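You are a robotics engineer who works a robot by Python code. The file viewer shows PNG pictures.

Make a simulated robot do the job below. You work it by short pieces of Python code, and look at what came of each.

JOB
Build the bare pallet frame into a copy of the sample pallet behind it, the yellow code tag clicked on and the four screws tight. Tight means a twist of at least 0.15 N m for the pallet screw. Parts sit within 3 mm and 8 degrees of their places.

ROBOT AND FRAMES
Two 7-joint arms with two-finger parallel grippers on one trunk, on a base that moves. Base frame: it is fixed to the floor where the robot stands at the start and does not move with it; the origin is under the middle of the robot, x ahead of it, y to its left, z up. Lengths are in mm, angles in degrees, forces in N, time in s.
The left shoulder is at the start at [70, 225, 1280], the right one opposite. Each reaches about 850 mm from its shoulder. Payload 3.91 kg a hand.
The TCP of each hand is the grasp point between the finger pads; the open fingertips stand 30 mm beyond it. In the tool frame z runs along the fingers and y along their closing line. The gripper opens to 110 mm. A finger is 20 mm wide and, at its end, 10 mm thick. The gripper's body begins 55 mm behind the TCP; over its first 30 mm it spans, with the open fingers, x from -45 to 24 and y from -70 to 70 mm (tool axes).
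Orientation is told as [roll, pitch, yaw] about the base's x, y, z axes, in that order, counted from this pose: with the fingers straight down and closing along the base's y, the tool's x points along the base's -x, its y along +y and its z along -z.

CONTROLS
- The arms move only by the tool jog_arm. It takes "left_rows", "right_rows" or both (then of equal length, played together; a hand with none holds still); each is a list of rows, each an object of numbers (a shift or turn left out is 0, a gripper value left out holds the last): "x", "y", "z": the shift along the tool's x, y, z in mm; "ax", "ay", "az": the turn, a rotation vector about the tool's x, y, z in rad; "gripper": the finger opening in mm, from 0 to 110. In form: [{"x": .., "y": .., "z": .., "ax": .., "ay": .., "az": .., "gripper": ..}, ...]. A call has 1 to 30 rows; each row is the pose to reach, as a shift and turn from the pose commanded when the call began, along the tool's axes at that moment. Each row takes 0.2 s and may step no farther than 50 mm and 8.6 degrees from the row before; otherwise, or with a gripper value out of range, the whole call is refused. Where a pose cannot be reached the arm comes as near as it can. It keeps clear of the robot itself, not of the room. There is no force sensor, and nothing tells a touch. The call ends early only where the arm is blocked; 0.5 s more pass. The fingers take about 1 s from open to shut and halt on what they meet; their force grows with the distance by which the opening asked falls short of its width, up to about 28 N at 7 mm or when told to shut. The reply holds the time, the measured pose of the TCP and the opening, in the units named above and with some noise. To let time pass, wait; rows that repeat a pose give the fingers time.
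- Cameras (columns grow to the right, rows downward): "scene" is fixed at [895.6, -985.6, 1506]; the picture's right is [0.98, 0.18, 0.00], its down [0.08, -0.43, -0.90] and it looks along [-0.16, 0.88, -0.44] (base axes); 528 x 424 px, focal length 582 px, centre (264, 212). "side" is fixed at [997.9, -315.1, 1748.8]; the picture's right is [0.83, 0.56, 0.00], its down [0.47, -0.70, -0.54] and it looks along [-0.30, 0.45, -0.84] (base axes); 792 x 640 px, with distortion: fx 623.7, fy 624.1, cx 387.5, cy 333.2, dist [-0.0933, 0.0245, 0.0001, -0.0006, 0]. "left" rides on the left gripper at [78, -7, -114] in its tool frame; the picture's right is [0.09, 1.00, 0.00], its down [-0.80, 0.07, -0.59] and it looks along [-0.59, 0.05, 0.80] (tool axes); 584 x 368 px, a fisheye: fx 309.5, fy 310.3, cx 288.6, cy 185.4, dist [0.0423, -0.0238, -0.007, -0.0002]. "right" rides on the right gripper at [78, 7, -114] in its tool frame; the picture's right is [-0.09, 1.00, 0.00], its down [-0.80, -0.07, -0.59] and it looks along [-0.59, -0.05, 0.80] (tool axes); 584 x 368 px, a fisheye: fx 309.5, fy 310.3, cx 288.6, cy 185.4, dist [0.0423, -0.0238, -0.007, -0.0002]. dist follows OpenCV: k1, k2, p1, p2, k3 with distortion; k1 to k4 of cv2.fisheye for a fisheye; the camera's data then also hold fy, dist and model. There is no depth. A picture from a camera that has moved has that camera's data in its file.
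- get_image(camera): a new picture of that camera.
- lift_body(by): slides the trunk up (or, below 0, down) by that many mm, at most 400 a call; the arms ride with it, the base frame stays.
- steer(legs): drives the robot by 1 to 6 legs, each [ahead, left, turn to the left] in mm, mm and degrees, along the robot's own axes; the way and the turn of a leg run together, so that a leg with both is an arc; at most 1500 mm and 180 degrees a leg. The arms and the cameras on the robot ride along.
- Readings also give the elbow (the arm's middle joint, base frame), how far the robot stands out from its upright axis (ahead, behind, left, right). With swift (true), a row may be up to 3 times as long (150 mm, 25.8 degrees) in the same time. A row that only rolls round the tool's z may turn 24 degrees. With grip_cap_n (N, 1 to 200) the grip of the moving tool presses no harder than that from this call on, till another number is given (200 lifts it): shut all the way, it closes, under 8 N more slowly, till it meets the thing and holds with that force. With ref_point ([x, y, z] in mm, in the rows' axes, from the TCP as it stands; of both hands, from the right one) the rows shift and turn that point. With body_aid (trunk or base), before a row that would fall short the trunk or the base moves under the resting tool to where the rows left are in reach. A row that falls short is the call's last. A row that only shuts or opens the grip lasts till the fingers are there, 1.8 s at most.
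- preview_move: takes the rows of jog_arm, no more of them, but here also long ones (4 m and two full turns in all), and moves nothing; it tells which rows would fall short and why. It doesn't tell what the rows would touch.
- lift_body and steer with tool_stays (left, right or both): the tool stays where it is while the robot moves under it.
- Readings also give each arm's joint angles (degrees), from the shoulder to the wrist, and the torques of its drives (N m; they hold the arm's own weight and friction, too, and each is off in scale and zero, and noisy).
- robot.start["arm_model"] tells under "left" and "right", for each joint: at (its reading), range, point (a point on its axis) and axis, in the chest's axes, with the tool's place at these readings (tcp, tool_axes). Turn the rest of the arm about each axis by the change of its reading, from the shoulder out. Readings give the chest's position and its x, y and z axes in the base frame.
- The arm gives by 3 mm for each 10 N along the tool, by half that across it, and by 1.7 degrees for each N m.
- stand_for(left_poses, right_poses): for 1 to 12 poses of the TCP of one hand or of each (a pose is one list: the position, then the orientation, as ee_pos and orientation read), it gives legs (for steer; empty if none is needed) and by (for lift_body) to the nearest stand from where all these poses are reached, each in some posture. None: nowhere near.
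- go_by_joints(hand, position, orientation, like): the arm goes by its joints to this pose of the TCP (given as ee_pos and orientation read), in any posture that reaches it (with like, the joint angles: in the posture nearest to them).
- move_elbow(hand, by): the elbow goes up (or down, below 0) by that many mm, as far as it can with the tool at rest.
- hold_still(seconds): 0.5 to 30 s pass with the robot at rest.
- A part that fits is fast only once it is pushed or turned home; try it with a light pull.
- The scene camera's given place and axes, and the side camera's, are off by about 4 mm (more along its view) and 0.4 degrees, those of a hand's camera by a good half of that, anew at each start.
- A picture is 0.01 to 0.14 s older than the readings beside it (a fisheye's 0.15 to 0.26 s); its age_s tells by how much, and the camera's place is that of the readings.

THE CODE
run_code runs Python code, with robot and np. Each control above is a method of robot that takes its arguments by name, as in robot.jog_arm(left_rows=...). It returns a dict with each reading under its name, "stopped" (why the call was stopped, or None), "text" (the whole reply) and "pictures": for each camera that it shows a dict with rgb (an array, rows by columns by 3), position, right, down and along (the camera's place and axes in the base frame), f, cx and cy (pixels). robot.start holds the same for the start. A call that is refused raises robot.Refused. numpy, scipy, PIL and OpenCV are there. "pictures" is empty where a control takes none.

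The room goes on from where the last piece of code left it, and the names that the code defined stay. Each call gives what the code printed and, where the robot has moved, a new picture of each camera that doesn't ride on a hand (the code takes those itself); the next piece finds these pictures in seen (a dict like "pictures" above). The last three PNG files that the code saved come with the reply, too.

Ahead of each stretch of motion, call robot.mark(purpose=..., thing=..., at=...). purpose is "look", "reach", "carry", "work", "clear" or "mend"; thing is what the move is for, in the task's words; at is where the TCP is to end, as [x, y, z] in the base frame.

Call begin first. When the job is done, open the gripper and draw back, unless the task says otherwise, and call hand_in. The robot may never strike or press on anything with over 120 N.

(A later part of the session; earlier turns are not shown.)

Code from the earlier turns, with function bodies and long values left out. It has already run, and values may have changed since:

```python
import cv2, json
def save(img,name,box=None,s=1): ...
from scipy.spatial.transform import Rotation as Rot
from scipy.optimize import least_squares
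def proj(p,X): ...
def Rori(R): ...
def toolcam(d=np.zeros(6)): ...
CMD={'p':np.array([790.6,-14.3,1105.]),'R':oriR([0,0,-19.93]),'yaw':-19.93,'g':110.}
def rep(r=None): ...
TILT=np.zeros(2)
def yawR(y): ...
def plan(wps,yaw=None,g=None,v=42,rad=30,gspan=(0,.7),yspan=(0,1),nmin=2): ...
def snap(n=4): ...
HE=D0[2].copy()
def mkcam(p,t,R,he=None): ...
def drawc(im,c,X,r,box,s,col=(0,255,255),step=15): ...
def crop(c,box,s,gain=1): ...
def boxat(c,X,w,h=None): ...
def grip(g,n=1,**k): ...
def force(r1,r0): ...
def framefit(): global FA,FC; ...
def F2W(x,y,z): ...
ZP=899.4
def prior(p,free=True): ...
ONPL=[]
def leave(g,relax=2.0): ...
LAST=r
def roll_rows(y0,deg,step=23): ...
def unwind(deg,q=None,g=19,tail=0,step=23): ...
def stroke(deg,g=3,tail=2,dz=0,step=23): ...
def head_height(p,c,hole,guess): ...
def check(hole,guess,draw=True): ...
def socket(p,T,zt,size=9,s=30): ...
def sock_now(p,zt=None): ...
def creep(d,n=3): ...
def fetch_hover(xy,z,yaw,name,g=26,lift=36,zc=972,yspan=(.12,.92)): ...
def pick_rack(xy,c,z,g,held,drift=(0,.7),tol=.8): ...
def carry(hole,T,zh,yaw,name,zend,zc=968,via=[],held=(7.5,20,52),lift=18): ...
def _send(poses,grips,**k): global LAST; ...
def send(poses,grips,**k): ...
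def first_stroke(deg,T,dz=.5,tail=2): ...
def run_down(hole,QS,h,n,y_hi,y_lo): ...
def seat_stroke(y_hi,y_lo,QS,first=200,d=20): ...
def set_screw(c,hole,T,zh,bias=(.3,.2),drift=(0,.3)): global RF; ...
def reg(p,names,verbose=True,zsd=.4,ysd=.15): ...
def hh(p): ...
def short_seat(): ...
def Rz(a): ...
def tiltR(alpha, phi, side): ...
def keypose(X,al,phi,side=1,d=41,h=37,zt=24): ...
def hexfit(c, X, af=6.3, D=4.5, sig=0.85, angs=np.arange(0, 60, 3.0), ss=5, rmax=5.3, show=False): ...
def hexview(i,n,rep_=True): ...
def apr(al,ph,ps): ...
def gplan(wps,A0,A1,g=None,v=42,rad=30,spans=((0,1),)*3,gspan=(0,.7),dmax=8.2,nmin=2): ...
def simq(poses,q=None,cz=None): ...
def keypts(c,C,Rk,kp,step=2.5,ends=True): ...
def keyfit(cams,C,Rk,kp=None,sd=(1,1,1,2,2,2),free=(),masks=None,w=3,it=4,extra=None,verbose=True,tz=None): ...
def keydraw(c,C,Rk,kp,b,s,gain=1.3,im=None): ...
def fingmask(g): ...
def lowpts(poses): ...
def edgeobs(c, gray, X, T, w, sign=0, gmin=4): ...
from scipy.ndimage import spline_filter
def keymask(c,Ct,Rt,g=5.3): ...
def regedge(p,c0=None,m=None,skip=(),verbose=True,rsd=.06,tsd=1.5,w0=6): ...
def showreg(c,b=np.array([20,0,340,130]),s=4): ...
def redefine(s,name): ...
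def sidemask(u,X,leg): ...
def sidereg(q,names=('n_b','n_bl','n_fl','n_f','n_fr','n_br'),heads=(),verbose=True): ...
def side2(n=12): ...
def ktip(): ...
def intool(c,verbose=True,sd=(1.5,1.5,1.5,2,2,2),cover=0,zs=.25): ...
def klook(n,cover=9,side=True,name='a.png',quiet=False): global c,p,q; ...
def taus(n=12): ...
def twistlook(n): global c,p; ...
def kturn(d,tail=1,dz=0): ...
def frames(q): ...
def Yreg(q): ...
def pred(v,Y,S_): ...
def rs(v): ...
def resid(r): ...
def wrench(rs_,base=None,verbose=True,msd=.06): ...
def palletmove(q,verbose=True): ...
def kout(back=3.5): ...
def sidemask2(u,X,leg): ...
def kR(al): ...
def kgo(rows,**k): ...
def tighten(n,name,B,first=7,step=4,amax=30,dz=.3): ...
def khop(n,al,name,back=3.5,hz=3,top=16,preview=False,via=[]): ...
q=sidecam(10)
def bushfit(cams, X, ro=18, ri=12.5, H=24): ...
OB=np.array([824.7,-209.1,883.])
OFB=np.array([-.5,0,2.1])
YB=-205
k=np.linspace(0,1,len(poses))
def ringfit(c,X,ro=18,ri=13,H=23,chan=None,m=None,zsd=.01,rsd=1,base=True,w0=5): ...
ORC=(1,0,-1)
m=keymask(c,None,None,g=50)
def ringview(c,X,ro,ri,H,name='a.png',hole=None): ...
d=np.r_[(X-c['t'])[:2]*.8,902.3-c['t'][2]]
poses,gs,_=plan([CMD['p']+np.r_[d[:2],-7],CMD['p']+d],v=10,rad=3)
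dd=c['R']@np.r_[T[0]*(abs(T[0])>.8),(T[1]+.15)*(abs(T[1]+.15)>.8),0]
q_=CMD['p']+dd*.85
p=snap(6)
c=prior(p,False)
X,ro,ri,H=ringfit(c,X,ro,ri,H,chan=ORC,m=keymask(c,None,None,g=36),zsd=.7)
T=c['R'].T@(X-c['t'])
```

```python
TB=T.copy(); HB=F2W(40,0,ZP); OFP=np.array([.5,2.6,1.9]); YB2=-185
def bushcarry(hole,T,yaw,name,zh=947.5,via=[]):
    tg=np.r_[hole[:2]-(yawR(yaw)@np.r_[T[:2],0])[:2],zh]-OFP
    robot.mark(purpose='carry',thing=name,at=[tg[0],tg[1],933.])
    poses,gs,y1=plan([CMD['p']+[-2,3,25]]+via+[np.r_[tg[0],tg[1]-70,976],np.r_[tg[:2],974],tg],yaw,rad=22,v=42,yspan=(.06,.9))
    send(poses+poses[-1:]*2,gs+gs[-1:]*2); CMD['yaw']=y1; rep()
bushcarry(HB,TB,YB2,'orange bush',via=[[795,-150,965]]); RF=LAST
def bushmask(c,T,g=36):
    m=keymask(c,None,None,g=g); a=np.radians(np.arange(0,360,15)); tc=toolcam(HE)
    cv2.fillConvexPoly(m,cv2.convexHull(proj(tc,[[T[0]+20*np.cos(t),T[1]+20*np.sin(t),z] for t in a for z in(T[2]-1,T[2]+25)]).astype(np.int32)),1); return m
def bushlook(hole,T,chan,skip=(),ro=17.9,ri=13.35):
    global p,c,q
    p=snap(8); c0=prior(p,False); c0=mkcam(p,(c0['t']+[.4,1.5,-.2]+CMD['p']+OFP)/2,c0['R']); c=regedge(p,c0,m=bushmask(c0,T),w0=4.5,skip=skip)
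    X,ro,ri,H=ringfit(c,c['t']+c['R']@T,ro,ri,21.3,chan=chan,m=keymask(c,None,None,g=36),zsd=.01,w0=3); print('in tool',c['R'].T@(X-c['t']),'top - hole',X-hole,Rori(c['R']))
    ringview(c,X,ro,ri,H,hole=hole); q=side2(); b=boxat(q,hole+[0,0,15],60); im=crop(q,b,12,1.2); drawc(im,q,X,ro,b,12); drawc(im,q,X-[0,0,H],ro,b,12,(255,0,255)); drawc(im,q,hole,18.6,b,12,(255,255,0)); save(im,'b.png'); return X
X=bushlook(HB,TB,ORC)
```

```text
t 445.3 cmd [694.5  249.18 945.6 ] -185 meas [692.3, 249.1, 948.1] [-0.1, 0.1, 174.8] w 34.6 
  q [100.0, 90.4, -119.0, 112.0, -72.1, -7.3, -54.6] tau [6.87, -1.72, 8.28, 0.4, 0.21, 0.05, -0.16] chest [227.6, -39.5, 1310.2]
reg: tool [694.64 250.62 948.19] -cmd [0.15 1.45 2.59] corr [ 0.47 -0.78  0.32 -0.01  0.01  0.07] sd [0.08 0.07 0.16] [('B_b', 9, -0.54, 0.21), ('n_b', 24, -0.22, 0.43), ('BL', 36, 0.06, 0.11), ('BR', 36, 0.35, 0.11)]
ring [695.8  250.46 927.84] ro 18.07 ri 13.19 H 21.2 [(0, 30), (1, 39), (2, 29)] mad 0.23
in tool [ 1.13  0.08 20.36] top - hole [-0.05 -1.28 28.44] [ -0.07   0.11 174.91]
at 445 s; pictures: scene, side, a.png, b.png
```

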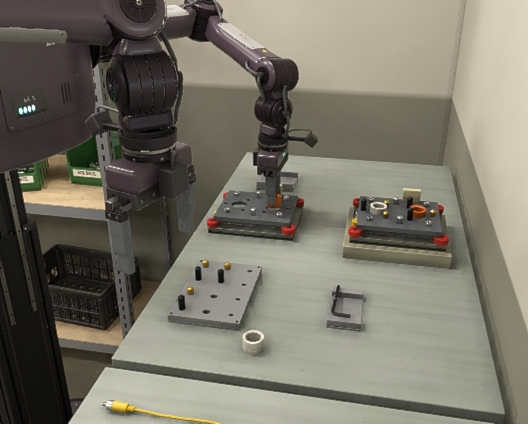

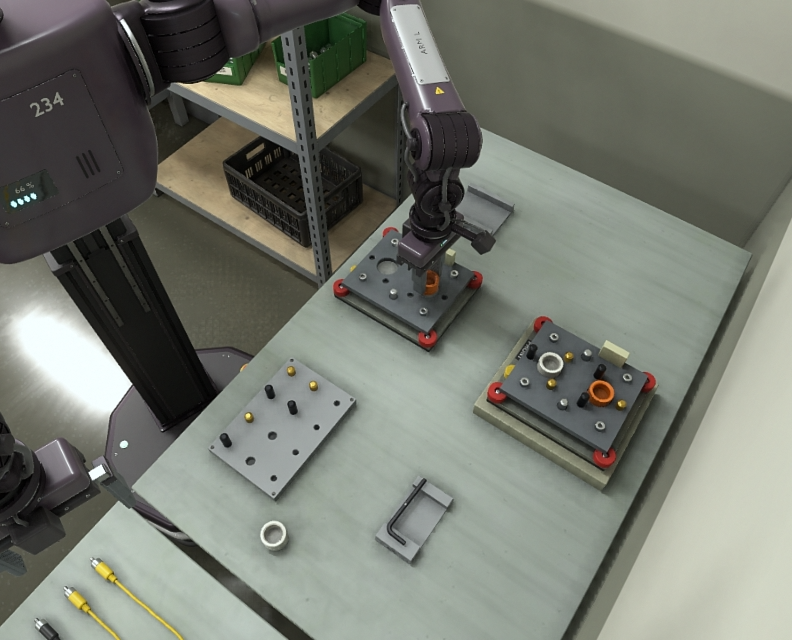

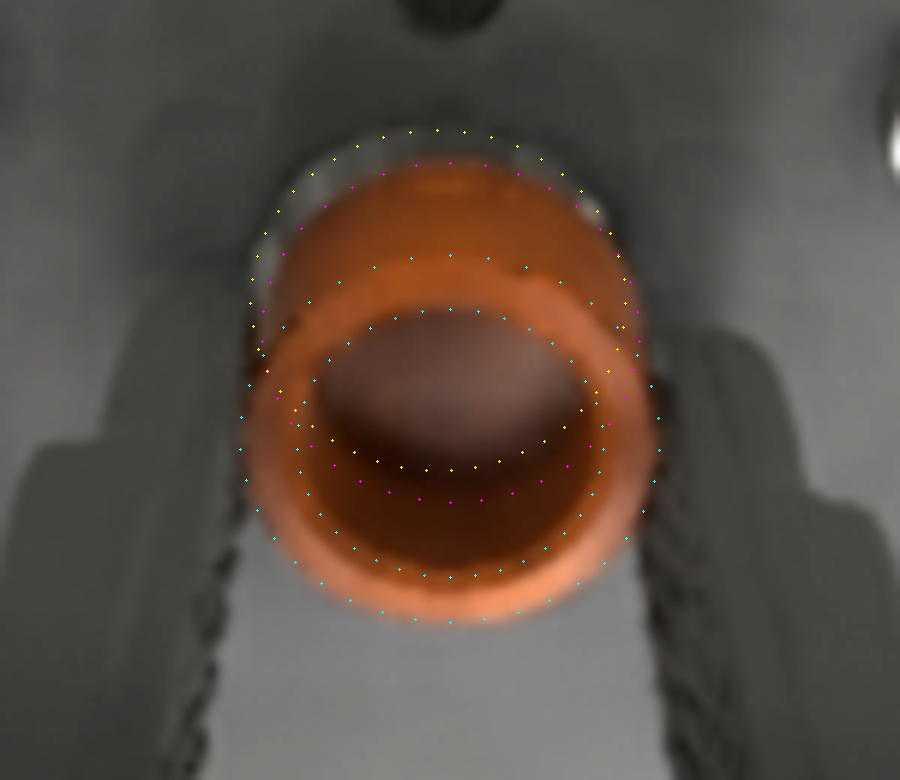

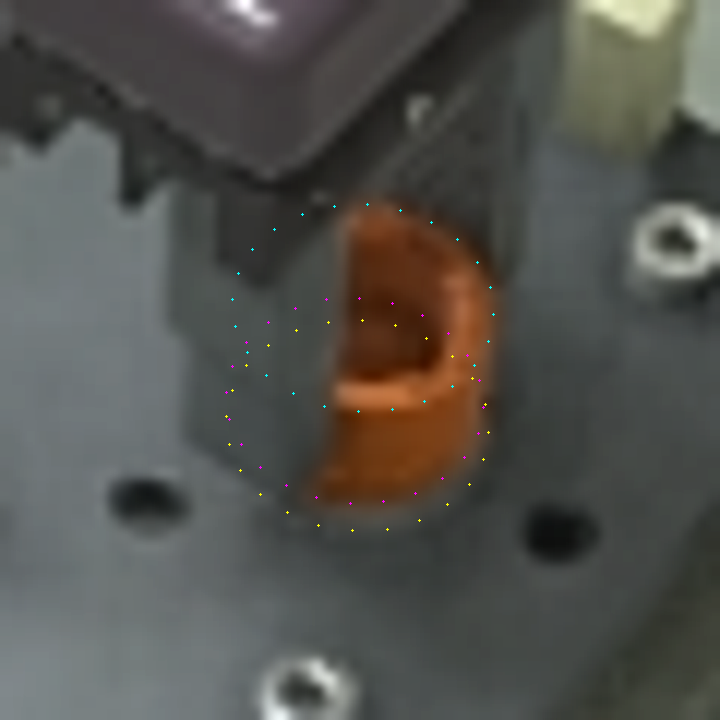

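```python
TB=c['R'].T@(X-c['t']); q0=CMD['p'].copy(); d=np.array([-.1,1.0,0]); send([(q0+d+[0,0,-z],CMD['R']) for z in(2,4.2,4.2,4.2)],[26]*4); rep()
X=bushlook(HB,TB,ORC,skip=('B_b',))
```

```text
t 446.2 cmd [694.4  250.18 941.4 ] -185 meas [694.8, 249.1, 942.7] [-0.1, 0.1, 174.8] w 34.6 
  q [99.3, 90.1, -119.4, 111.4, -71.0, -7.5, -55.0] tau [7.59, -0.91, 8.39, 1.07, 0.04, -0.1, -0.13] chest [227.4, -39.4, 1310.3]
reg: tool [695.62 251.39 943.03] -cmd [1.22 1.22 1.63] corr [ 0.75 -0.62 -0.14  0.01  0.01  0.06] sd [0.08 0.07 0.15] [('n_b', 17, -0.57, 0.45), ('BL', 36, 0.05, 0.12), ('BR', 36, 0.41, 0.14)]
ring [696.82 251.26 922.67] ro 18.10 ri 13.14 H 21.0 [(0, 30), (1, 39), (2, 29)] mad 0.19
in tool [ 1.18  0.06 20.36] top - hole [ 0.97 -0.49 23.27] [ -0.09   0.09 174.9 ]
at 446 s; pictures: scene, side, a.png, b.png
```

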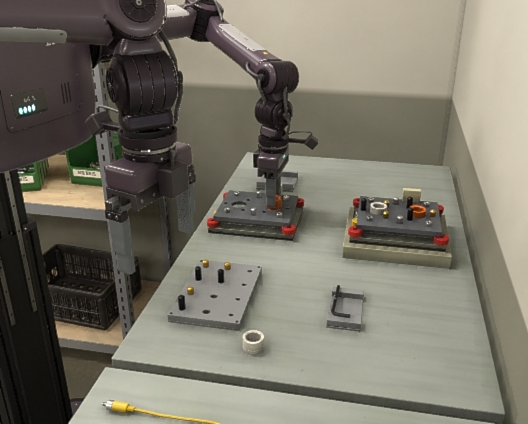

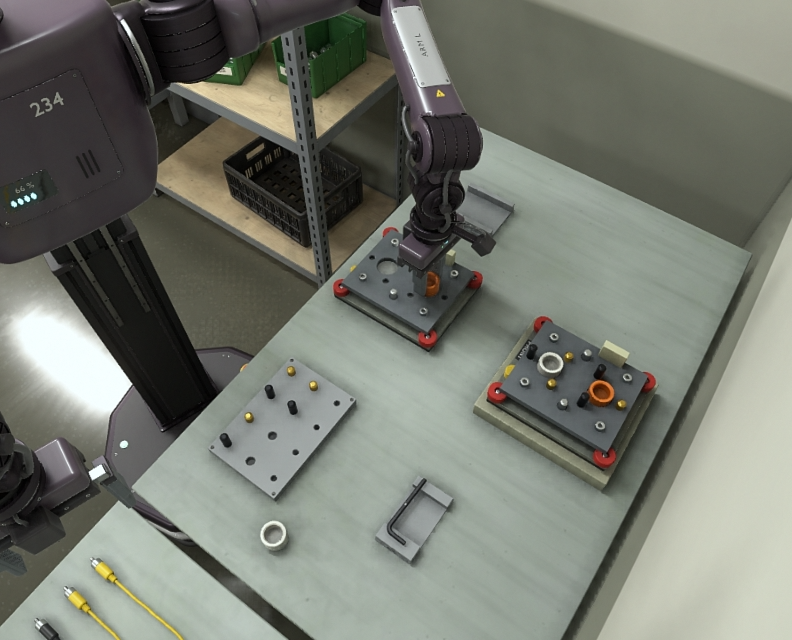

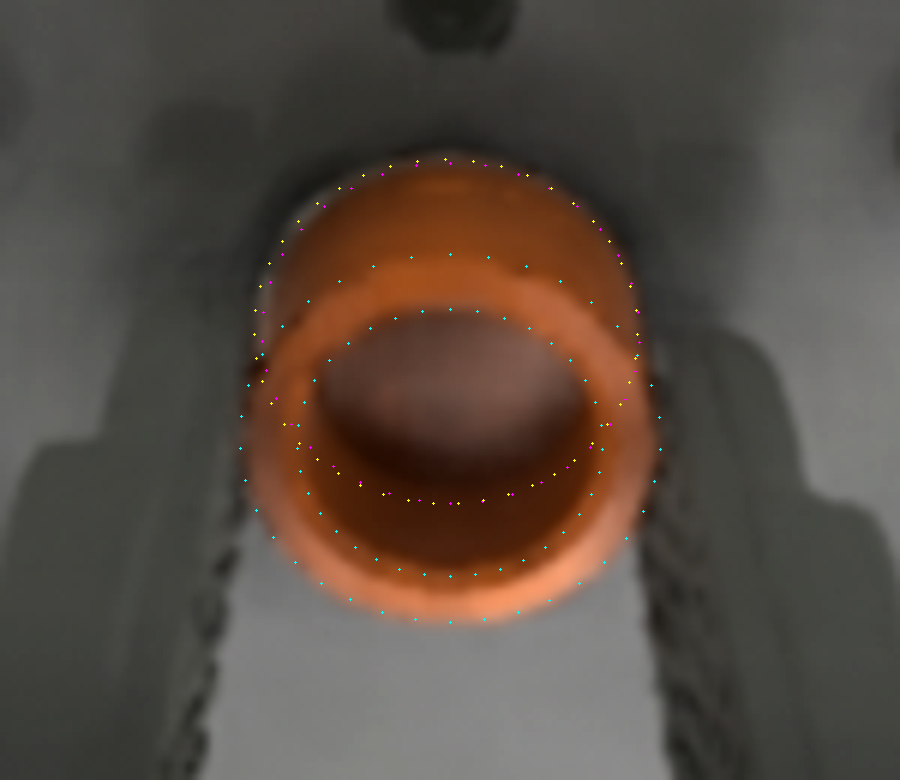

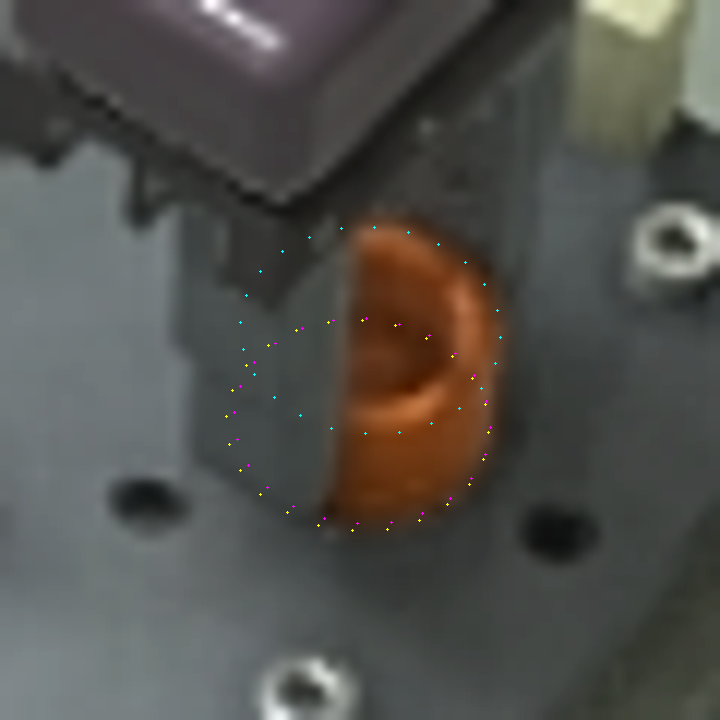

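```python
R_a=LAST; q0=CMD['p'].copy(); d=np.array([-1.3,.55,0]); send([(q0+d+[0,0,-z],CMD['R']) for z in(0,1.5,3,4.2,4.2,4.2)],[26]*6); rep(); print(force(LAST,R_a),force(LAST,RF))
X=bushlook(HB,TB,ORC,skip=('B_b',))
```

```text
t 447.5 cmd [693.1  250.73 937.2 ] -185 meas [693.3, 251.8, 940.5] [-0.1, 0.2, 174.8] w 34.6 
  q [98.7, 90.2, -119.6, 111.5, -70.1, -7.9, -55.3] tau [6.57, -0.58, 7.16, 1.56, -0.38, 0.21, -0.12] chest [227.8, -39.4, 1310.2]
(array([-2.35, -0.16, -1.42]), array([-0.02, -0.02,  0.01])) (array([-4.99,  0.19,  1.49]), array([ 0.02, -0.57,  0.04]))
reg: tool [694.15 252.13 938.65] -cmd [1.05 1.4  1.45] corr [ 0.52 -1.01 -1.08  0.01  0.01  0.02] sd [0.07 0.06 0.14] [('n_b', 17, -0.56, 0.39), ('BL', 36, 0.13, 0.08), ('BR', 36, 0.43, 0.09)]
ring [695.51 252.1  918.3 ] ro 18.19 ri 13.04 H 20.5 [(0, 30), (1, 34), (2, 29)] mad 0.21
in tool [ 1.29 -0.05 20.36] top - hole [-0.34  0.35 18.9 ] [ -0.13   0.19 174.89]
at 448 s; pictures: scene, side, a.png, b.png
```

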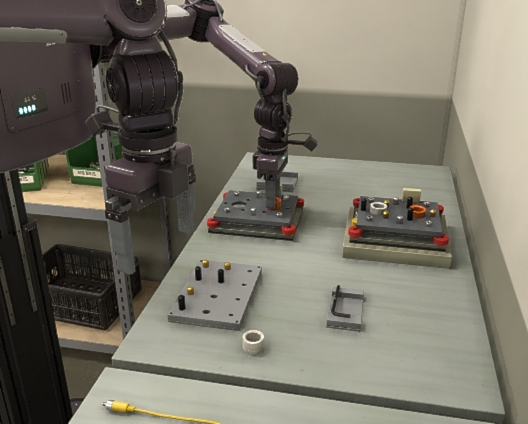

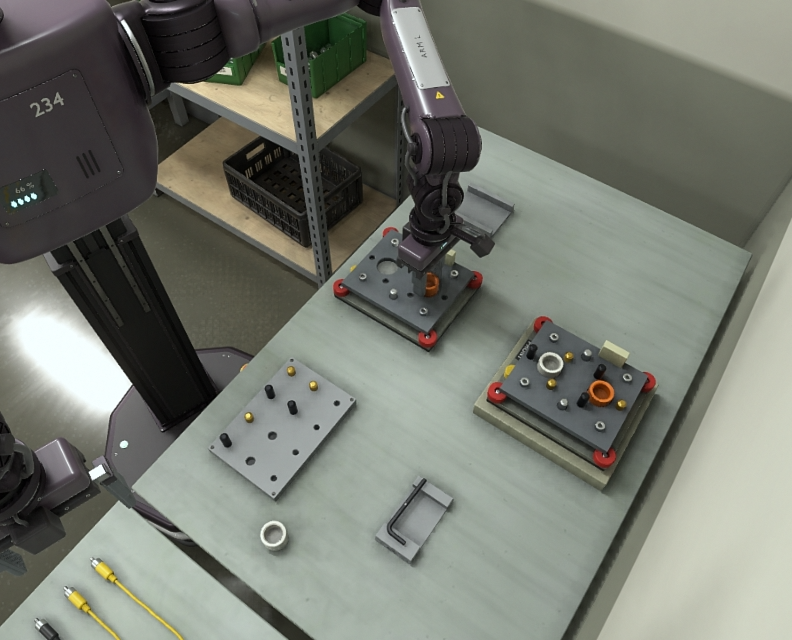

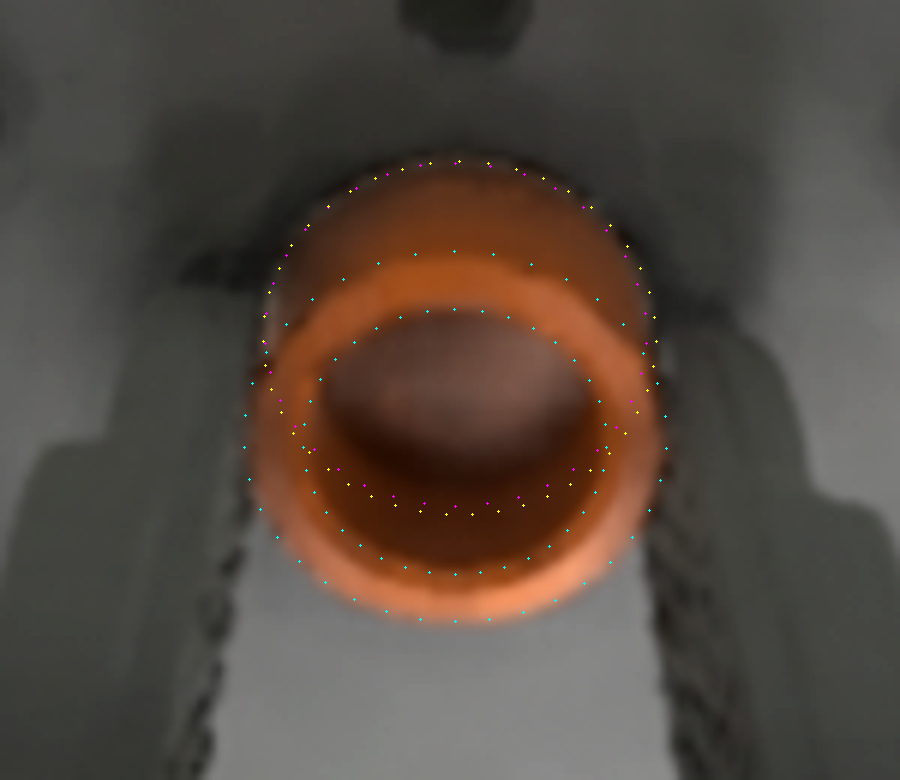

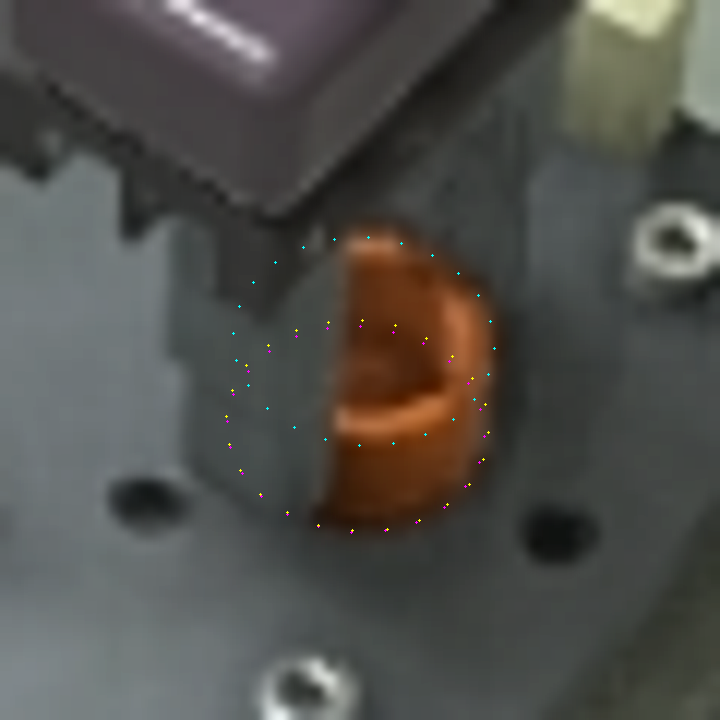

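```python
q0=CMD['p'].copy(); d=np.array([.25,-.1,0]); send([(q0+d+[0,0,-z],CMD['R']) for z in(2.5,5,6.8,6.8,6.8)],[26]*5); rep(); print(force(LAST,R_a),force(LAST,RF))
X=bushlook(HB,TB,ORC,skip=('B_b','n_b'))
```

```text
t 448.6 cmd [693.35 250.63 930.4 ] -185 meas [692.9, 250.2, 933.4] [-0.1, 0.2, 174.8] w 34.6 
  q [97.9, 89.6, -120.1, 110.9, -68.9, -8.0, -55.4] tau [5.97, -1.2, 6.3, 1.07, -0.37, 0.45, -0.11] chest [227.4, -39.6, 1310.3]
(array([-0.71, -0.53, -4.84]), array([-0.05,  0.48,  0.02])) (array([-3.34, -0.18, -1.85]), array([-0.01, -0.07,  0.05]))
reg: tool [694.22 251.96 933.18] -cmd [0.87 1.33 2.78] corr [ 0.54 -0.66  0.31  0.    0.    0.01] sd [0.07 0.06 0.13] [('BL', 36, 0.1, 0.07), ('BR', 36, 0.43, 0.07)]
ring [695.92 251.91 912.83] ro 18.52 ri 12.81 H 15.0 [(0, 30), (1, 35), (2, 29)] mad 0.18
in tool [ 1.63 -0.06 20.36] top - hole [ 0.07  0.16 13.43] [ -0.12   0.18 174.89]
at 449 s; pictures: scene, side, a.png, b.png
```

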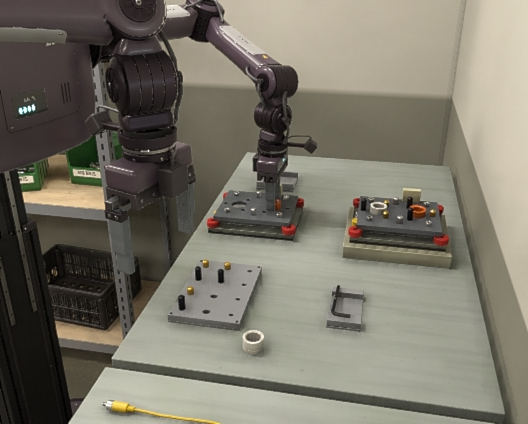

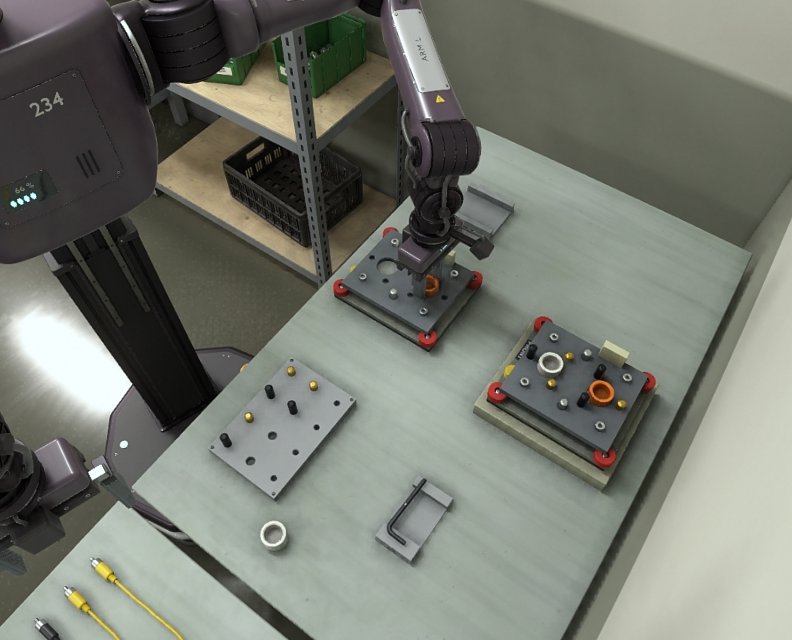

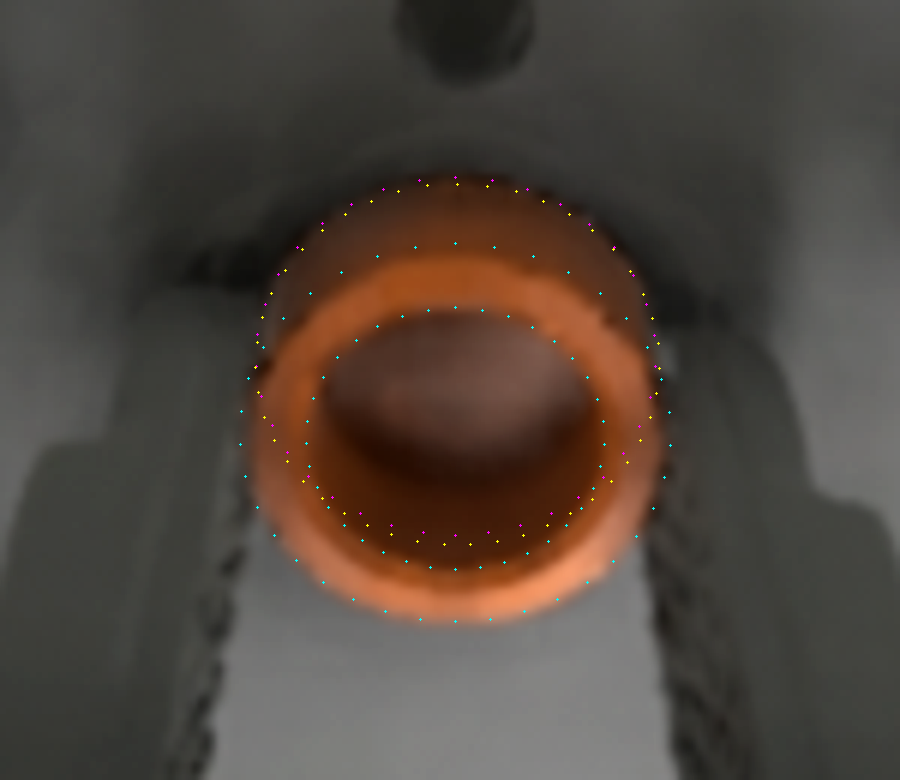

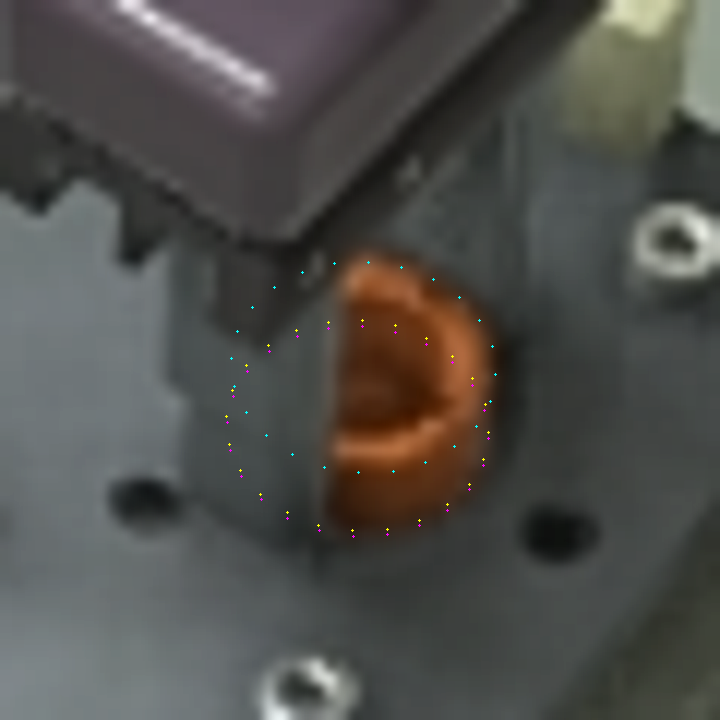

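```python
robot.mark(purpose='clear',thing='orange bush',at=[float(HB[0]),float(HB[1]),968.])
leave(46,1.3); ONPL.append((HB.copy(),18.6,16))
WB=np.array([737.2,-215.0,883.]); OFB=np.array([0,-.3,2.]); YW=-160
robot.mark(purpose='reach',thing='white bush',at=(WB+[0,0,19]).tolist())
poses,gs,y1=plan([np.r_[CMD['p'][:2],970],np.r_[WB[0]-4,WB[1]+45,958],WB+[0,0,52]-OFB,WB+[0,0,41]-OFB],YW,50,rad=20,v=44,gspan=(.25,.8),yspan=(.12,.92))
send(poses+poses[-1:]*2,gs+gs[-1:]*2); CMD['yaw']=y1; rep()
p=snap(6); c=prior(p,False); print(c['t']-CMD['p'],Rori(c['R']))
X,ro,ri,H=ringfit(c,WB,m=keymask(c,None,None,g=50),zsd=1.); ringview(c,X,ro,ri,H); print('in tool',c['R'].T@(X-c['t']))
q=side2(); b=boxat(q,np.r_[FC,ZP],170,140); save(crop(q,b,6),'b.png')
```

```text
t 453.4 cmd [ 737.2 -214.7  922. ] -160 meas [736.5, -213.7, 925.3] [0.1, 0.3, -160.1] w 49.4 
  q [87.2, 3.1, -112.1, 62.0, -68.8, 7.2, 10.6] tau [19.92, -0.09, 7.33, -1.44, 0.16, -0.04, -0.12] chest [226.8, -39.8, 1312.9]
[-1.32  1.23  3.49] [   0.07    0.3  -160.16]
ring [ 736.47 -212.96  883.  ] ro 18.01 ri 13.30 H 22.3 [(0, 42), (1, 41), (2, 25)] mad 0.16
in tool [ 0.5  -0.33 42.49]
at 453 s; pictures: scene, side, a.png, b.png
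```

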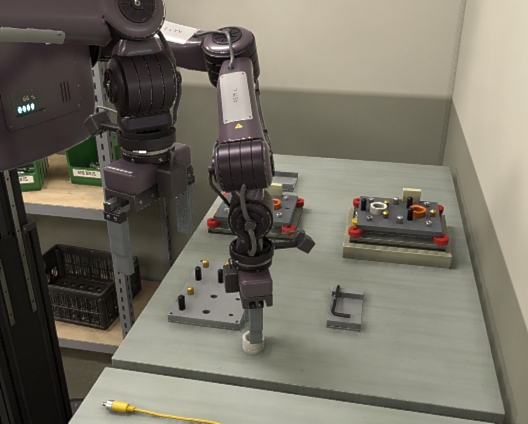

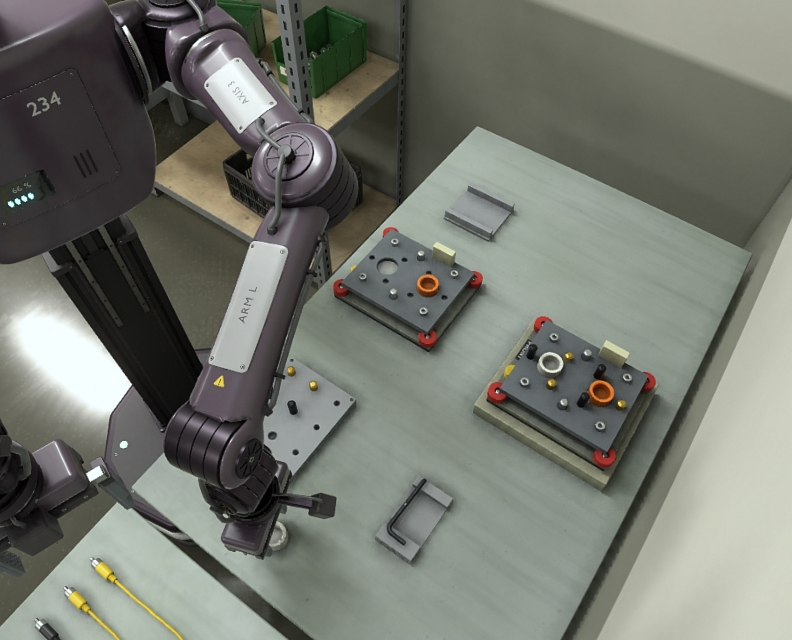

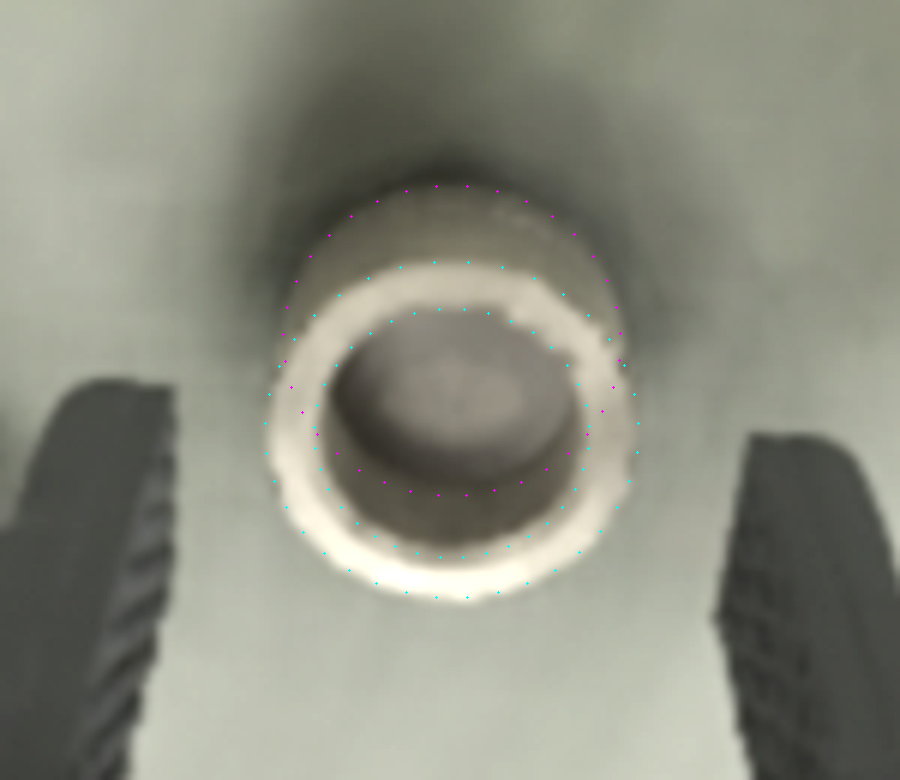

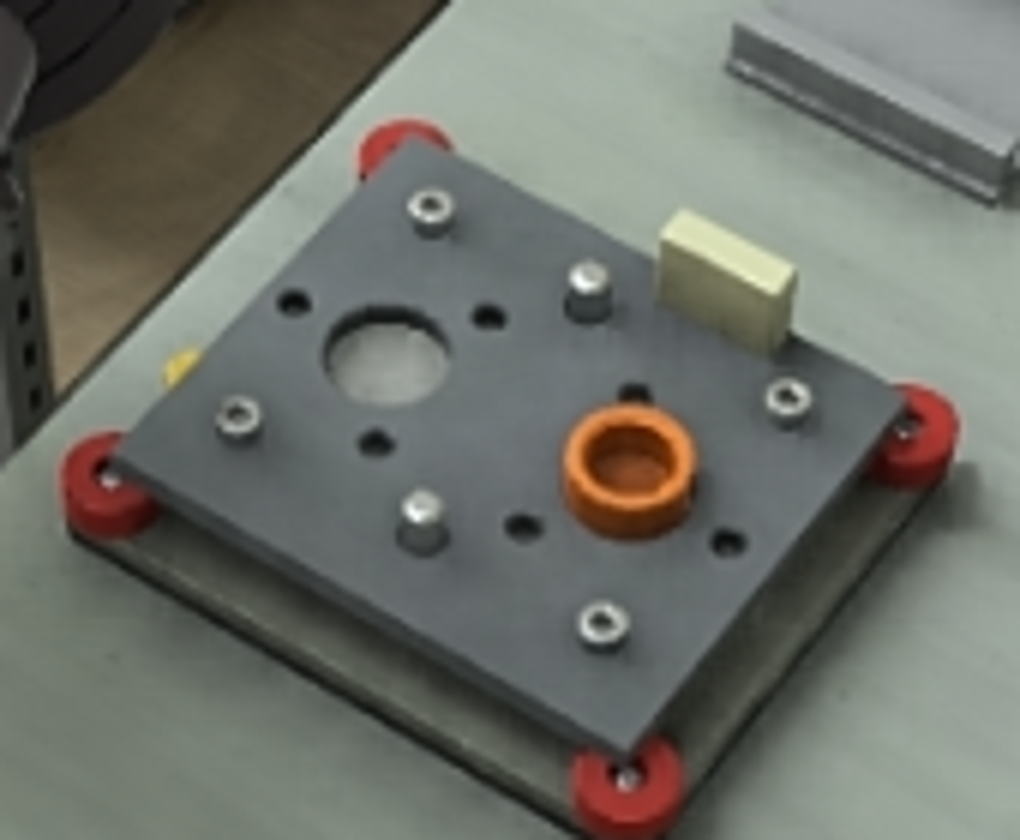

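```python
d=np.r_[(X-c['t'])[:2],-22.3]
poses,gs,_=plan([CMD['p']+np.r_[d[:2],-7],CMD['p']+d],v=10,rad=3); send(poses+poses[-1:]*2,gs+gs[-1:]*2)
p=snap(5); c=prior(p,False); X,ro,ri,H=ringfit(c,X,ro,ri,H,m=keymask(c,None,None,g=50),zsd=.7); T=c['R'].T@(X-c['t']); print('in tool',T)
dd=c['R']@np.r_[T[0]*(abs(T[0])>1.5),(T[1]+.15)*(abs(T[1]+.15)>.8),0]; q_=CMD['p']+dd*.85
if np.linalg.norm(dd)>0: send([(q_,CMD['R'])]*2,[CMD['g'],26])
else: grip(26)
rep(); p=snap(6); c=prior(p,False); X,ro,ri,H=ringfit(c,X,ro,ri,H,m=keymask(c,None,None,g=36),zsd=.7); T=c['R'].T@(X-c['t']); print('in tool',T); ringview(c,X,ro,ri,H,'c.png')
assert 33<LAST['left_width']<36.5 and abs(T[0])<3
TB=T.copy(); HW=F2W(-44,0,ZP); OFP=np.array([.7,1.8,1.8])
bushcarry(HW,TB,-150,'white bush',zh=ZP+TB[2]+23+4,via=[[715,-150,968]]); RF=LAST
X=bushlook(HW,TB,None,skip=('B_f','B_b'))
```

```text
ring [ 736.14 -214.8   882.97] ro 17.95 ri 13.08 H 21.8 [(0, 42), (1, 40), (2, 28)] mad 0.17
in tool [-0.92  1.77 19.28]
t 455.6 cmd [ 738.35 -215.73  899.7 ] -160 meas [738.7, -214.8, 900.8] [-0.2, 0.3, -159.9] w 34.9 
  q [84.6, 1.4, -113.4, 58.1, -67.0, 7.0, 9.4] tau [20.02, 0.13, 7.04, -1.27, 0.04, -0.15, -0.09] chest [226.7, -40.0, 1312.9]
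ring [ 737.15 -214.87  882.95] ro 18.00 ri 13.10 H 21.6 [(0, 31), (1, 39), (2, 24)] mad 0.16
in tool [-1.07  0.07 18.33]
t 459.8 cmd [612.06 252.35 942.93] -150 meas [611.4, 251.6, 944.5] [-0.3, 0.1, -150.1] w 34.9 
  q [93.3, 103.1, -116.6, 126.2, -71.2, -14.4, -19.2] tau [3.23, -0.62, 6.87, 1.98, 0.12, -0.07, -0.1] chest [226.1, -40.1, 1313.9]
reg: tool [613.08 255.74 943.78] -cmd [1.02 3.4  0.85] corr [ 0.92  1.92 -0.8  -0.   -0.02 -0.02] sd [0.08 0.07 0.11] [('n_fr', 9, -0.34, 0.41), ('n_fl', 22, -0.67, 0.28), ('n_br', 28, -0.21, 0.29), ('n_bl', 17, -0.2, 0.35), ('BR', 36, 0.02, 0.09), ('FL', 36, 0.41, 0.11)]
ring [612.12 255.43 925.45] ro 18.08 ri 13.04 H 21.1 [(0, 29), (1, 33), (2, 26)] mad 0.22
in tool [-1.02 -0.13 18.33] top - hole [ 0.25  1.88 26.05] [  -0.25    0.09 -150.07]
at 460 s; pictures: scene, side, c.png, a.png, b.png
```

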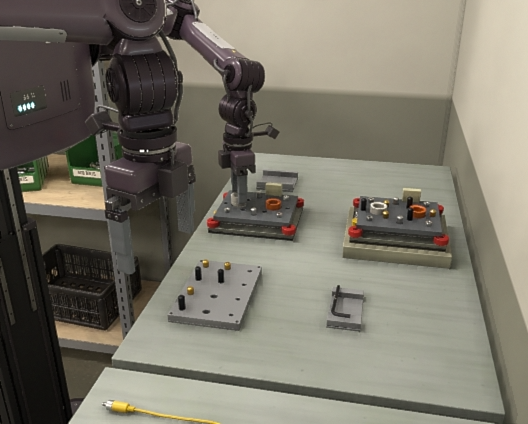

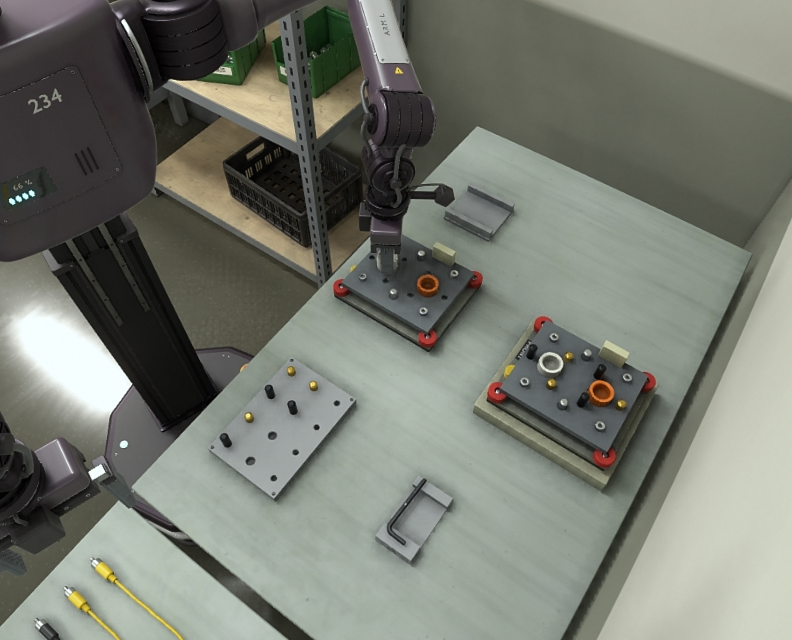

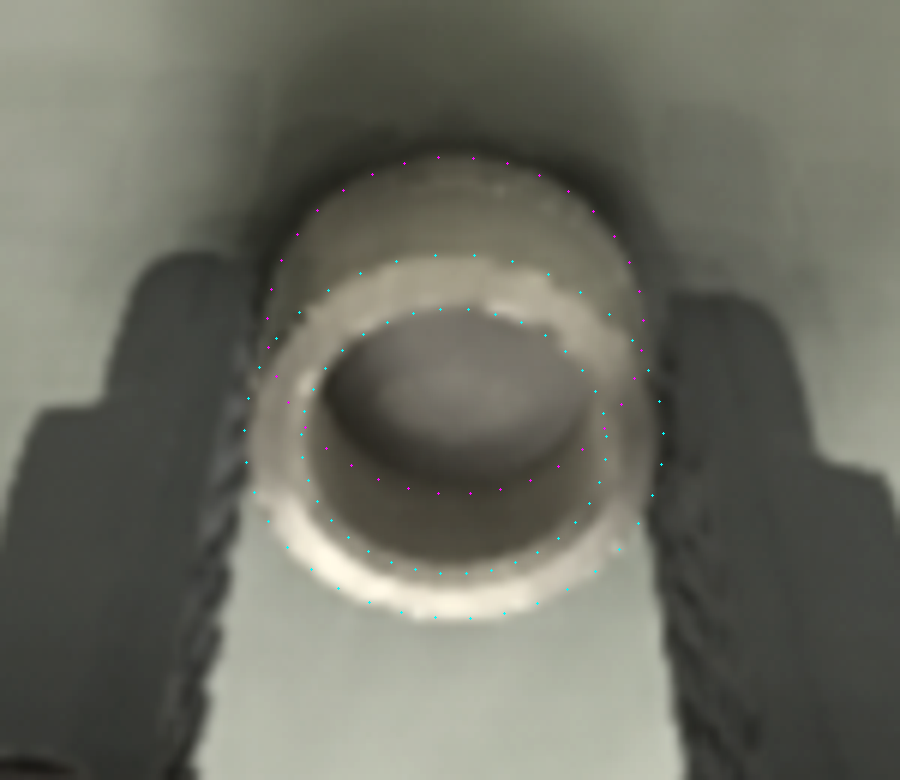

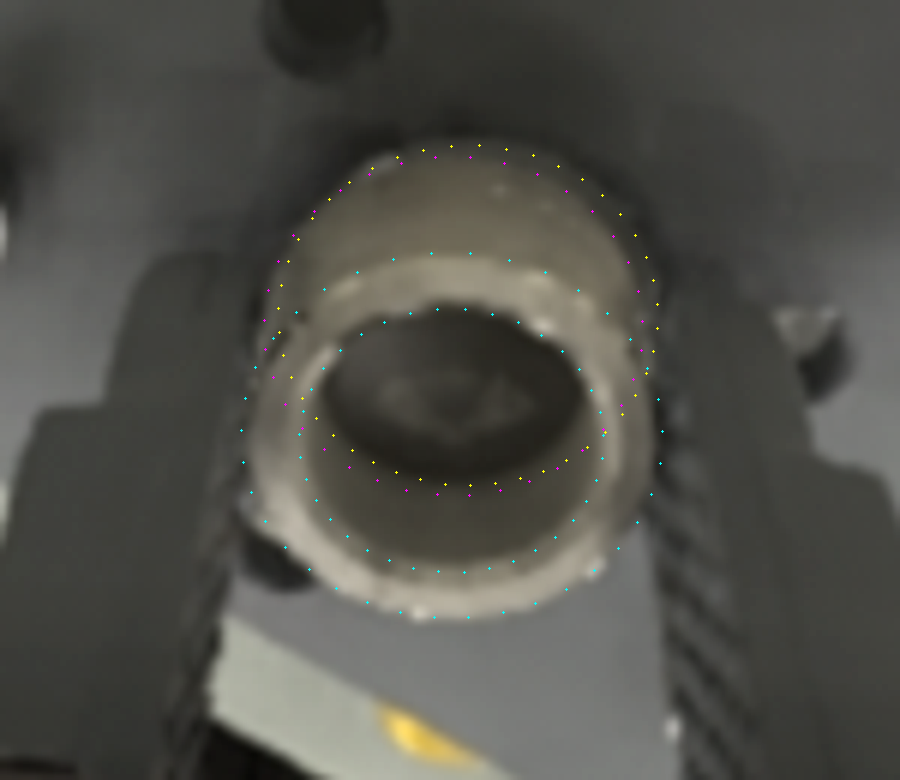

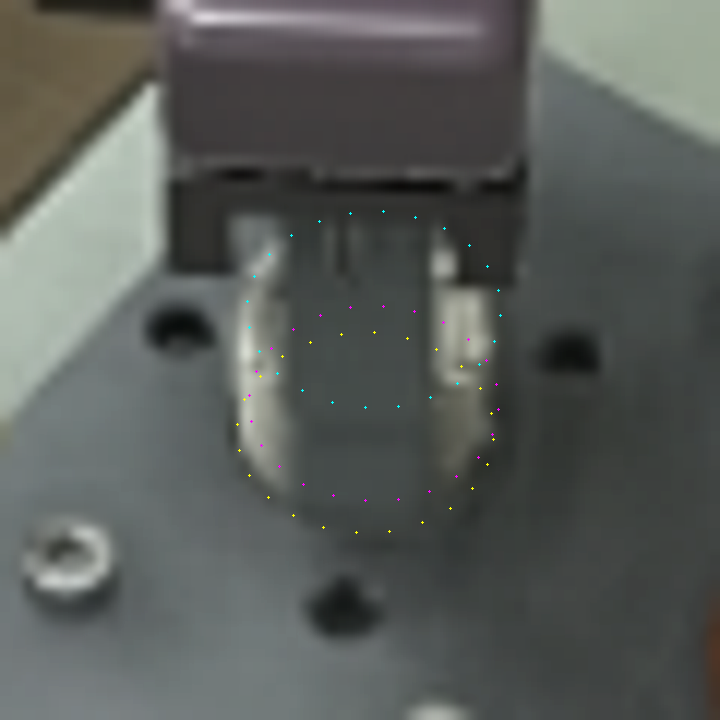

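```python
TB=c['R'].T@(X-c['t']); q0=CMD['p'].copy(); d=np.array([0,-1.1,0]); send([(q0+d+[0,0,-z],CMD['R']) for z in(1,2.4,2.4,2.4)],[26]*4); rep(); R_a=LAST
X=bushlook(HW,TB,None,skip=('B_f','B_b'))
```

```text
t 460.6 cmd [612.06 251.25 940.53] -150 meas [611.6, 251.8, 941.4] [-0.3, 0.0, -150.2] w 34.9 
  q [93.0, 102.8, -116.8, 126.0, -70.7, -14.6, -19.3] tau [3.61, -0.17, 7.05, 2.02, 0.09, -0.11, -0.13] chest [226.2, -40.1, 1313.9]
reg: tool [612.92 253.41 941.79] -cmd [0.85 2.16 1.26] corr [ 0.35  0.02 -0.04  0.   -0.01  0.02] sd [0.07 0.07 0.11] [('n_fr', 8, 0.01, 0.65), ('n_fl', 25, -0.66, 0.3), ('n_br', 24, -0.11, 0.35), ('n_bl', 14, -0.6, 0.15), ('BR', 36, -0.02, 0.08), ('FL', 36, 0.48, 0.12)]
ring [612.1  253.19 923.46] ro 18.29 ri 12.91 H 19.8 [(0, 28), (1, 33), (2, 27)] mad 0.18
in tool [-0.82 -0.14 18.33] top - hole [ 0.23 -0.36 24.06] [  -0.24    0.01 -150.12]
at 461 s; pictures: scene, side, a.png, b.png
```

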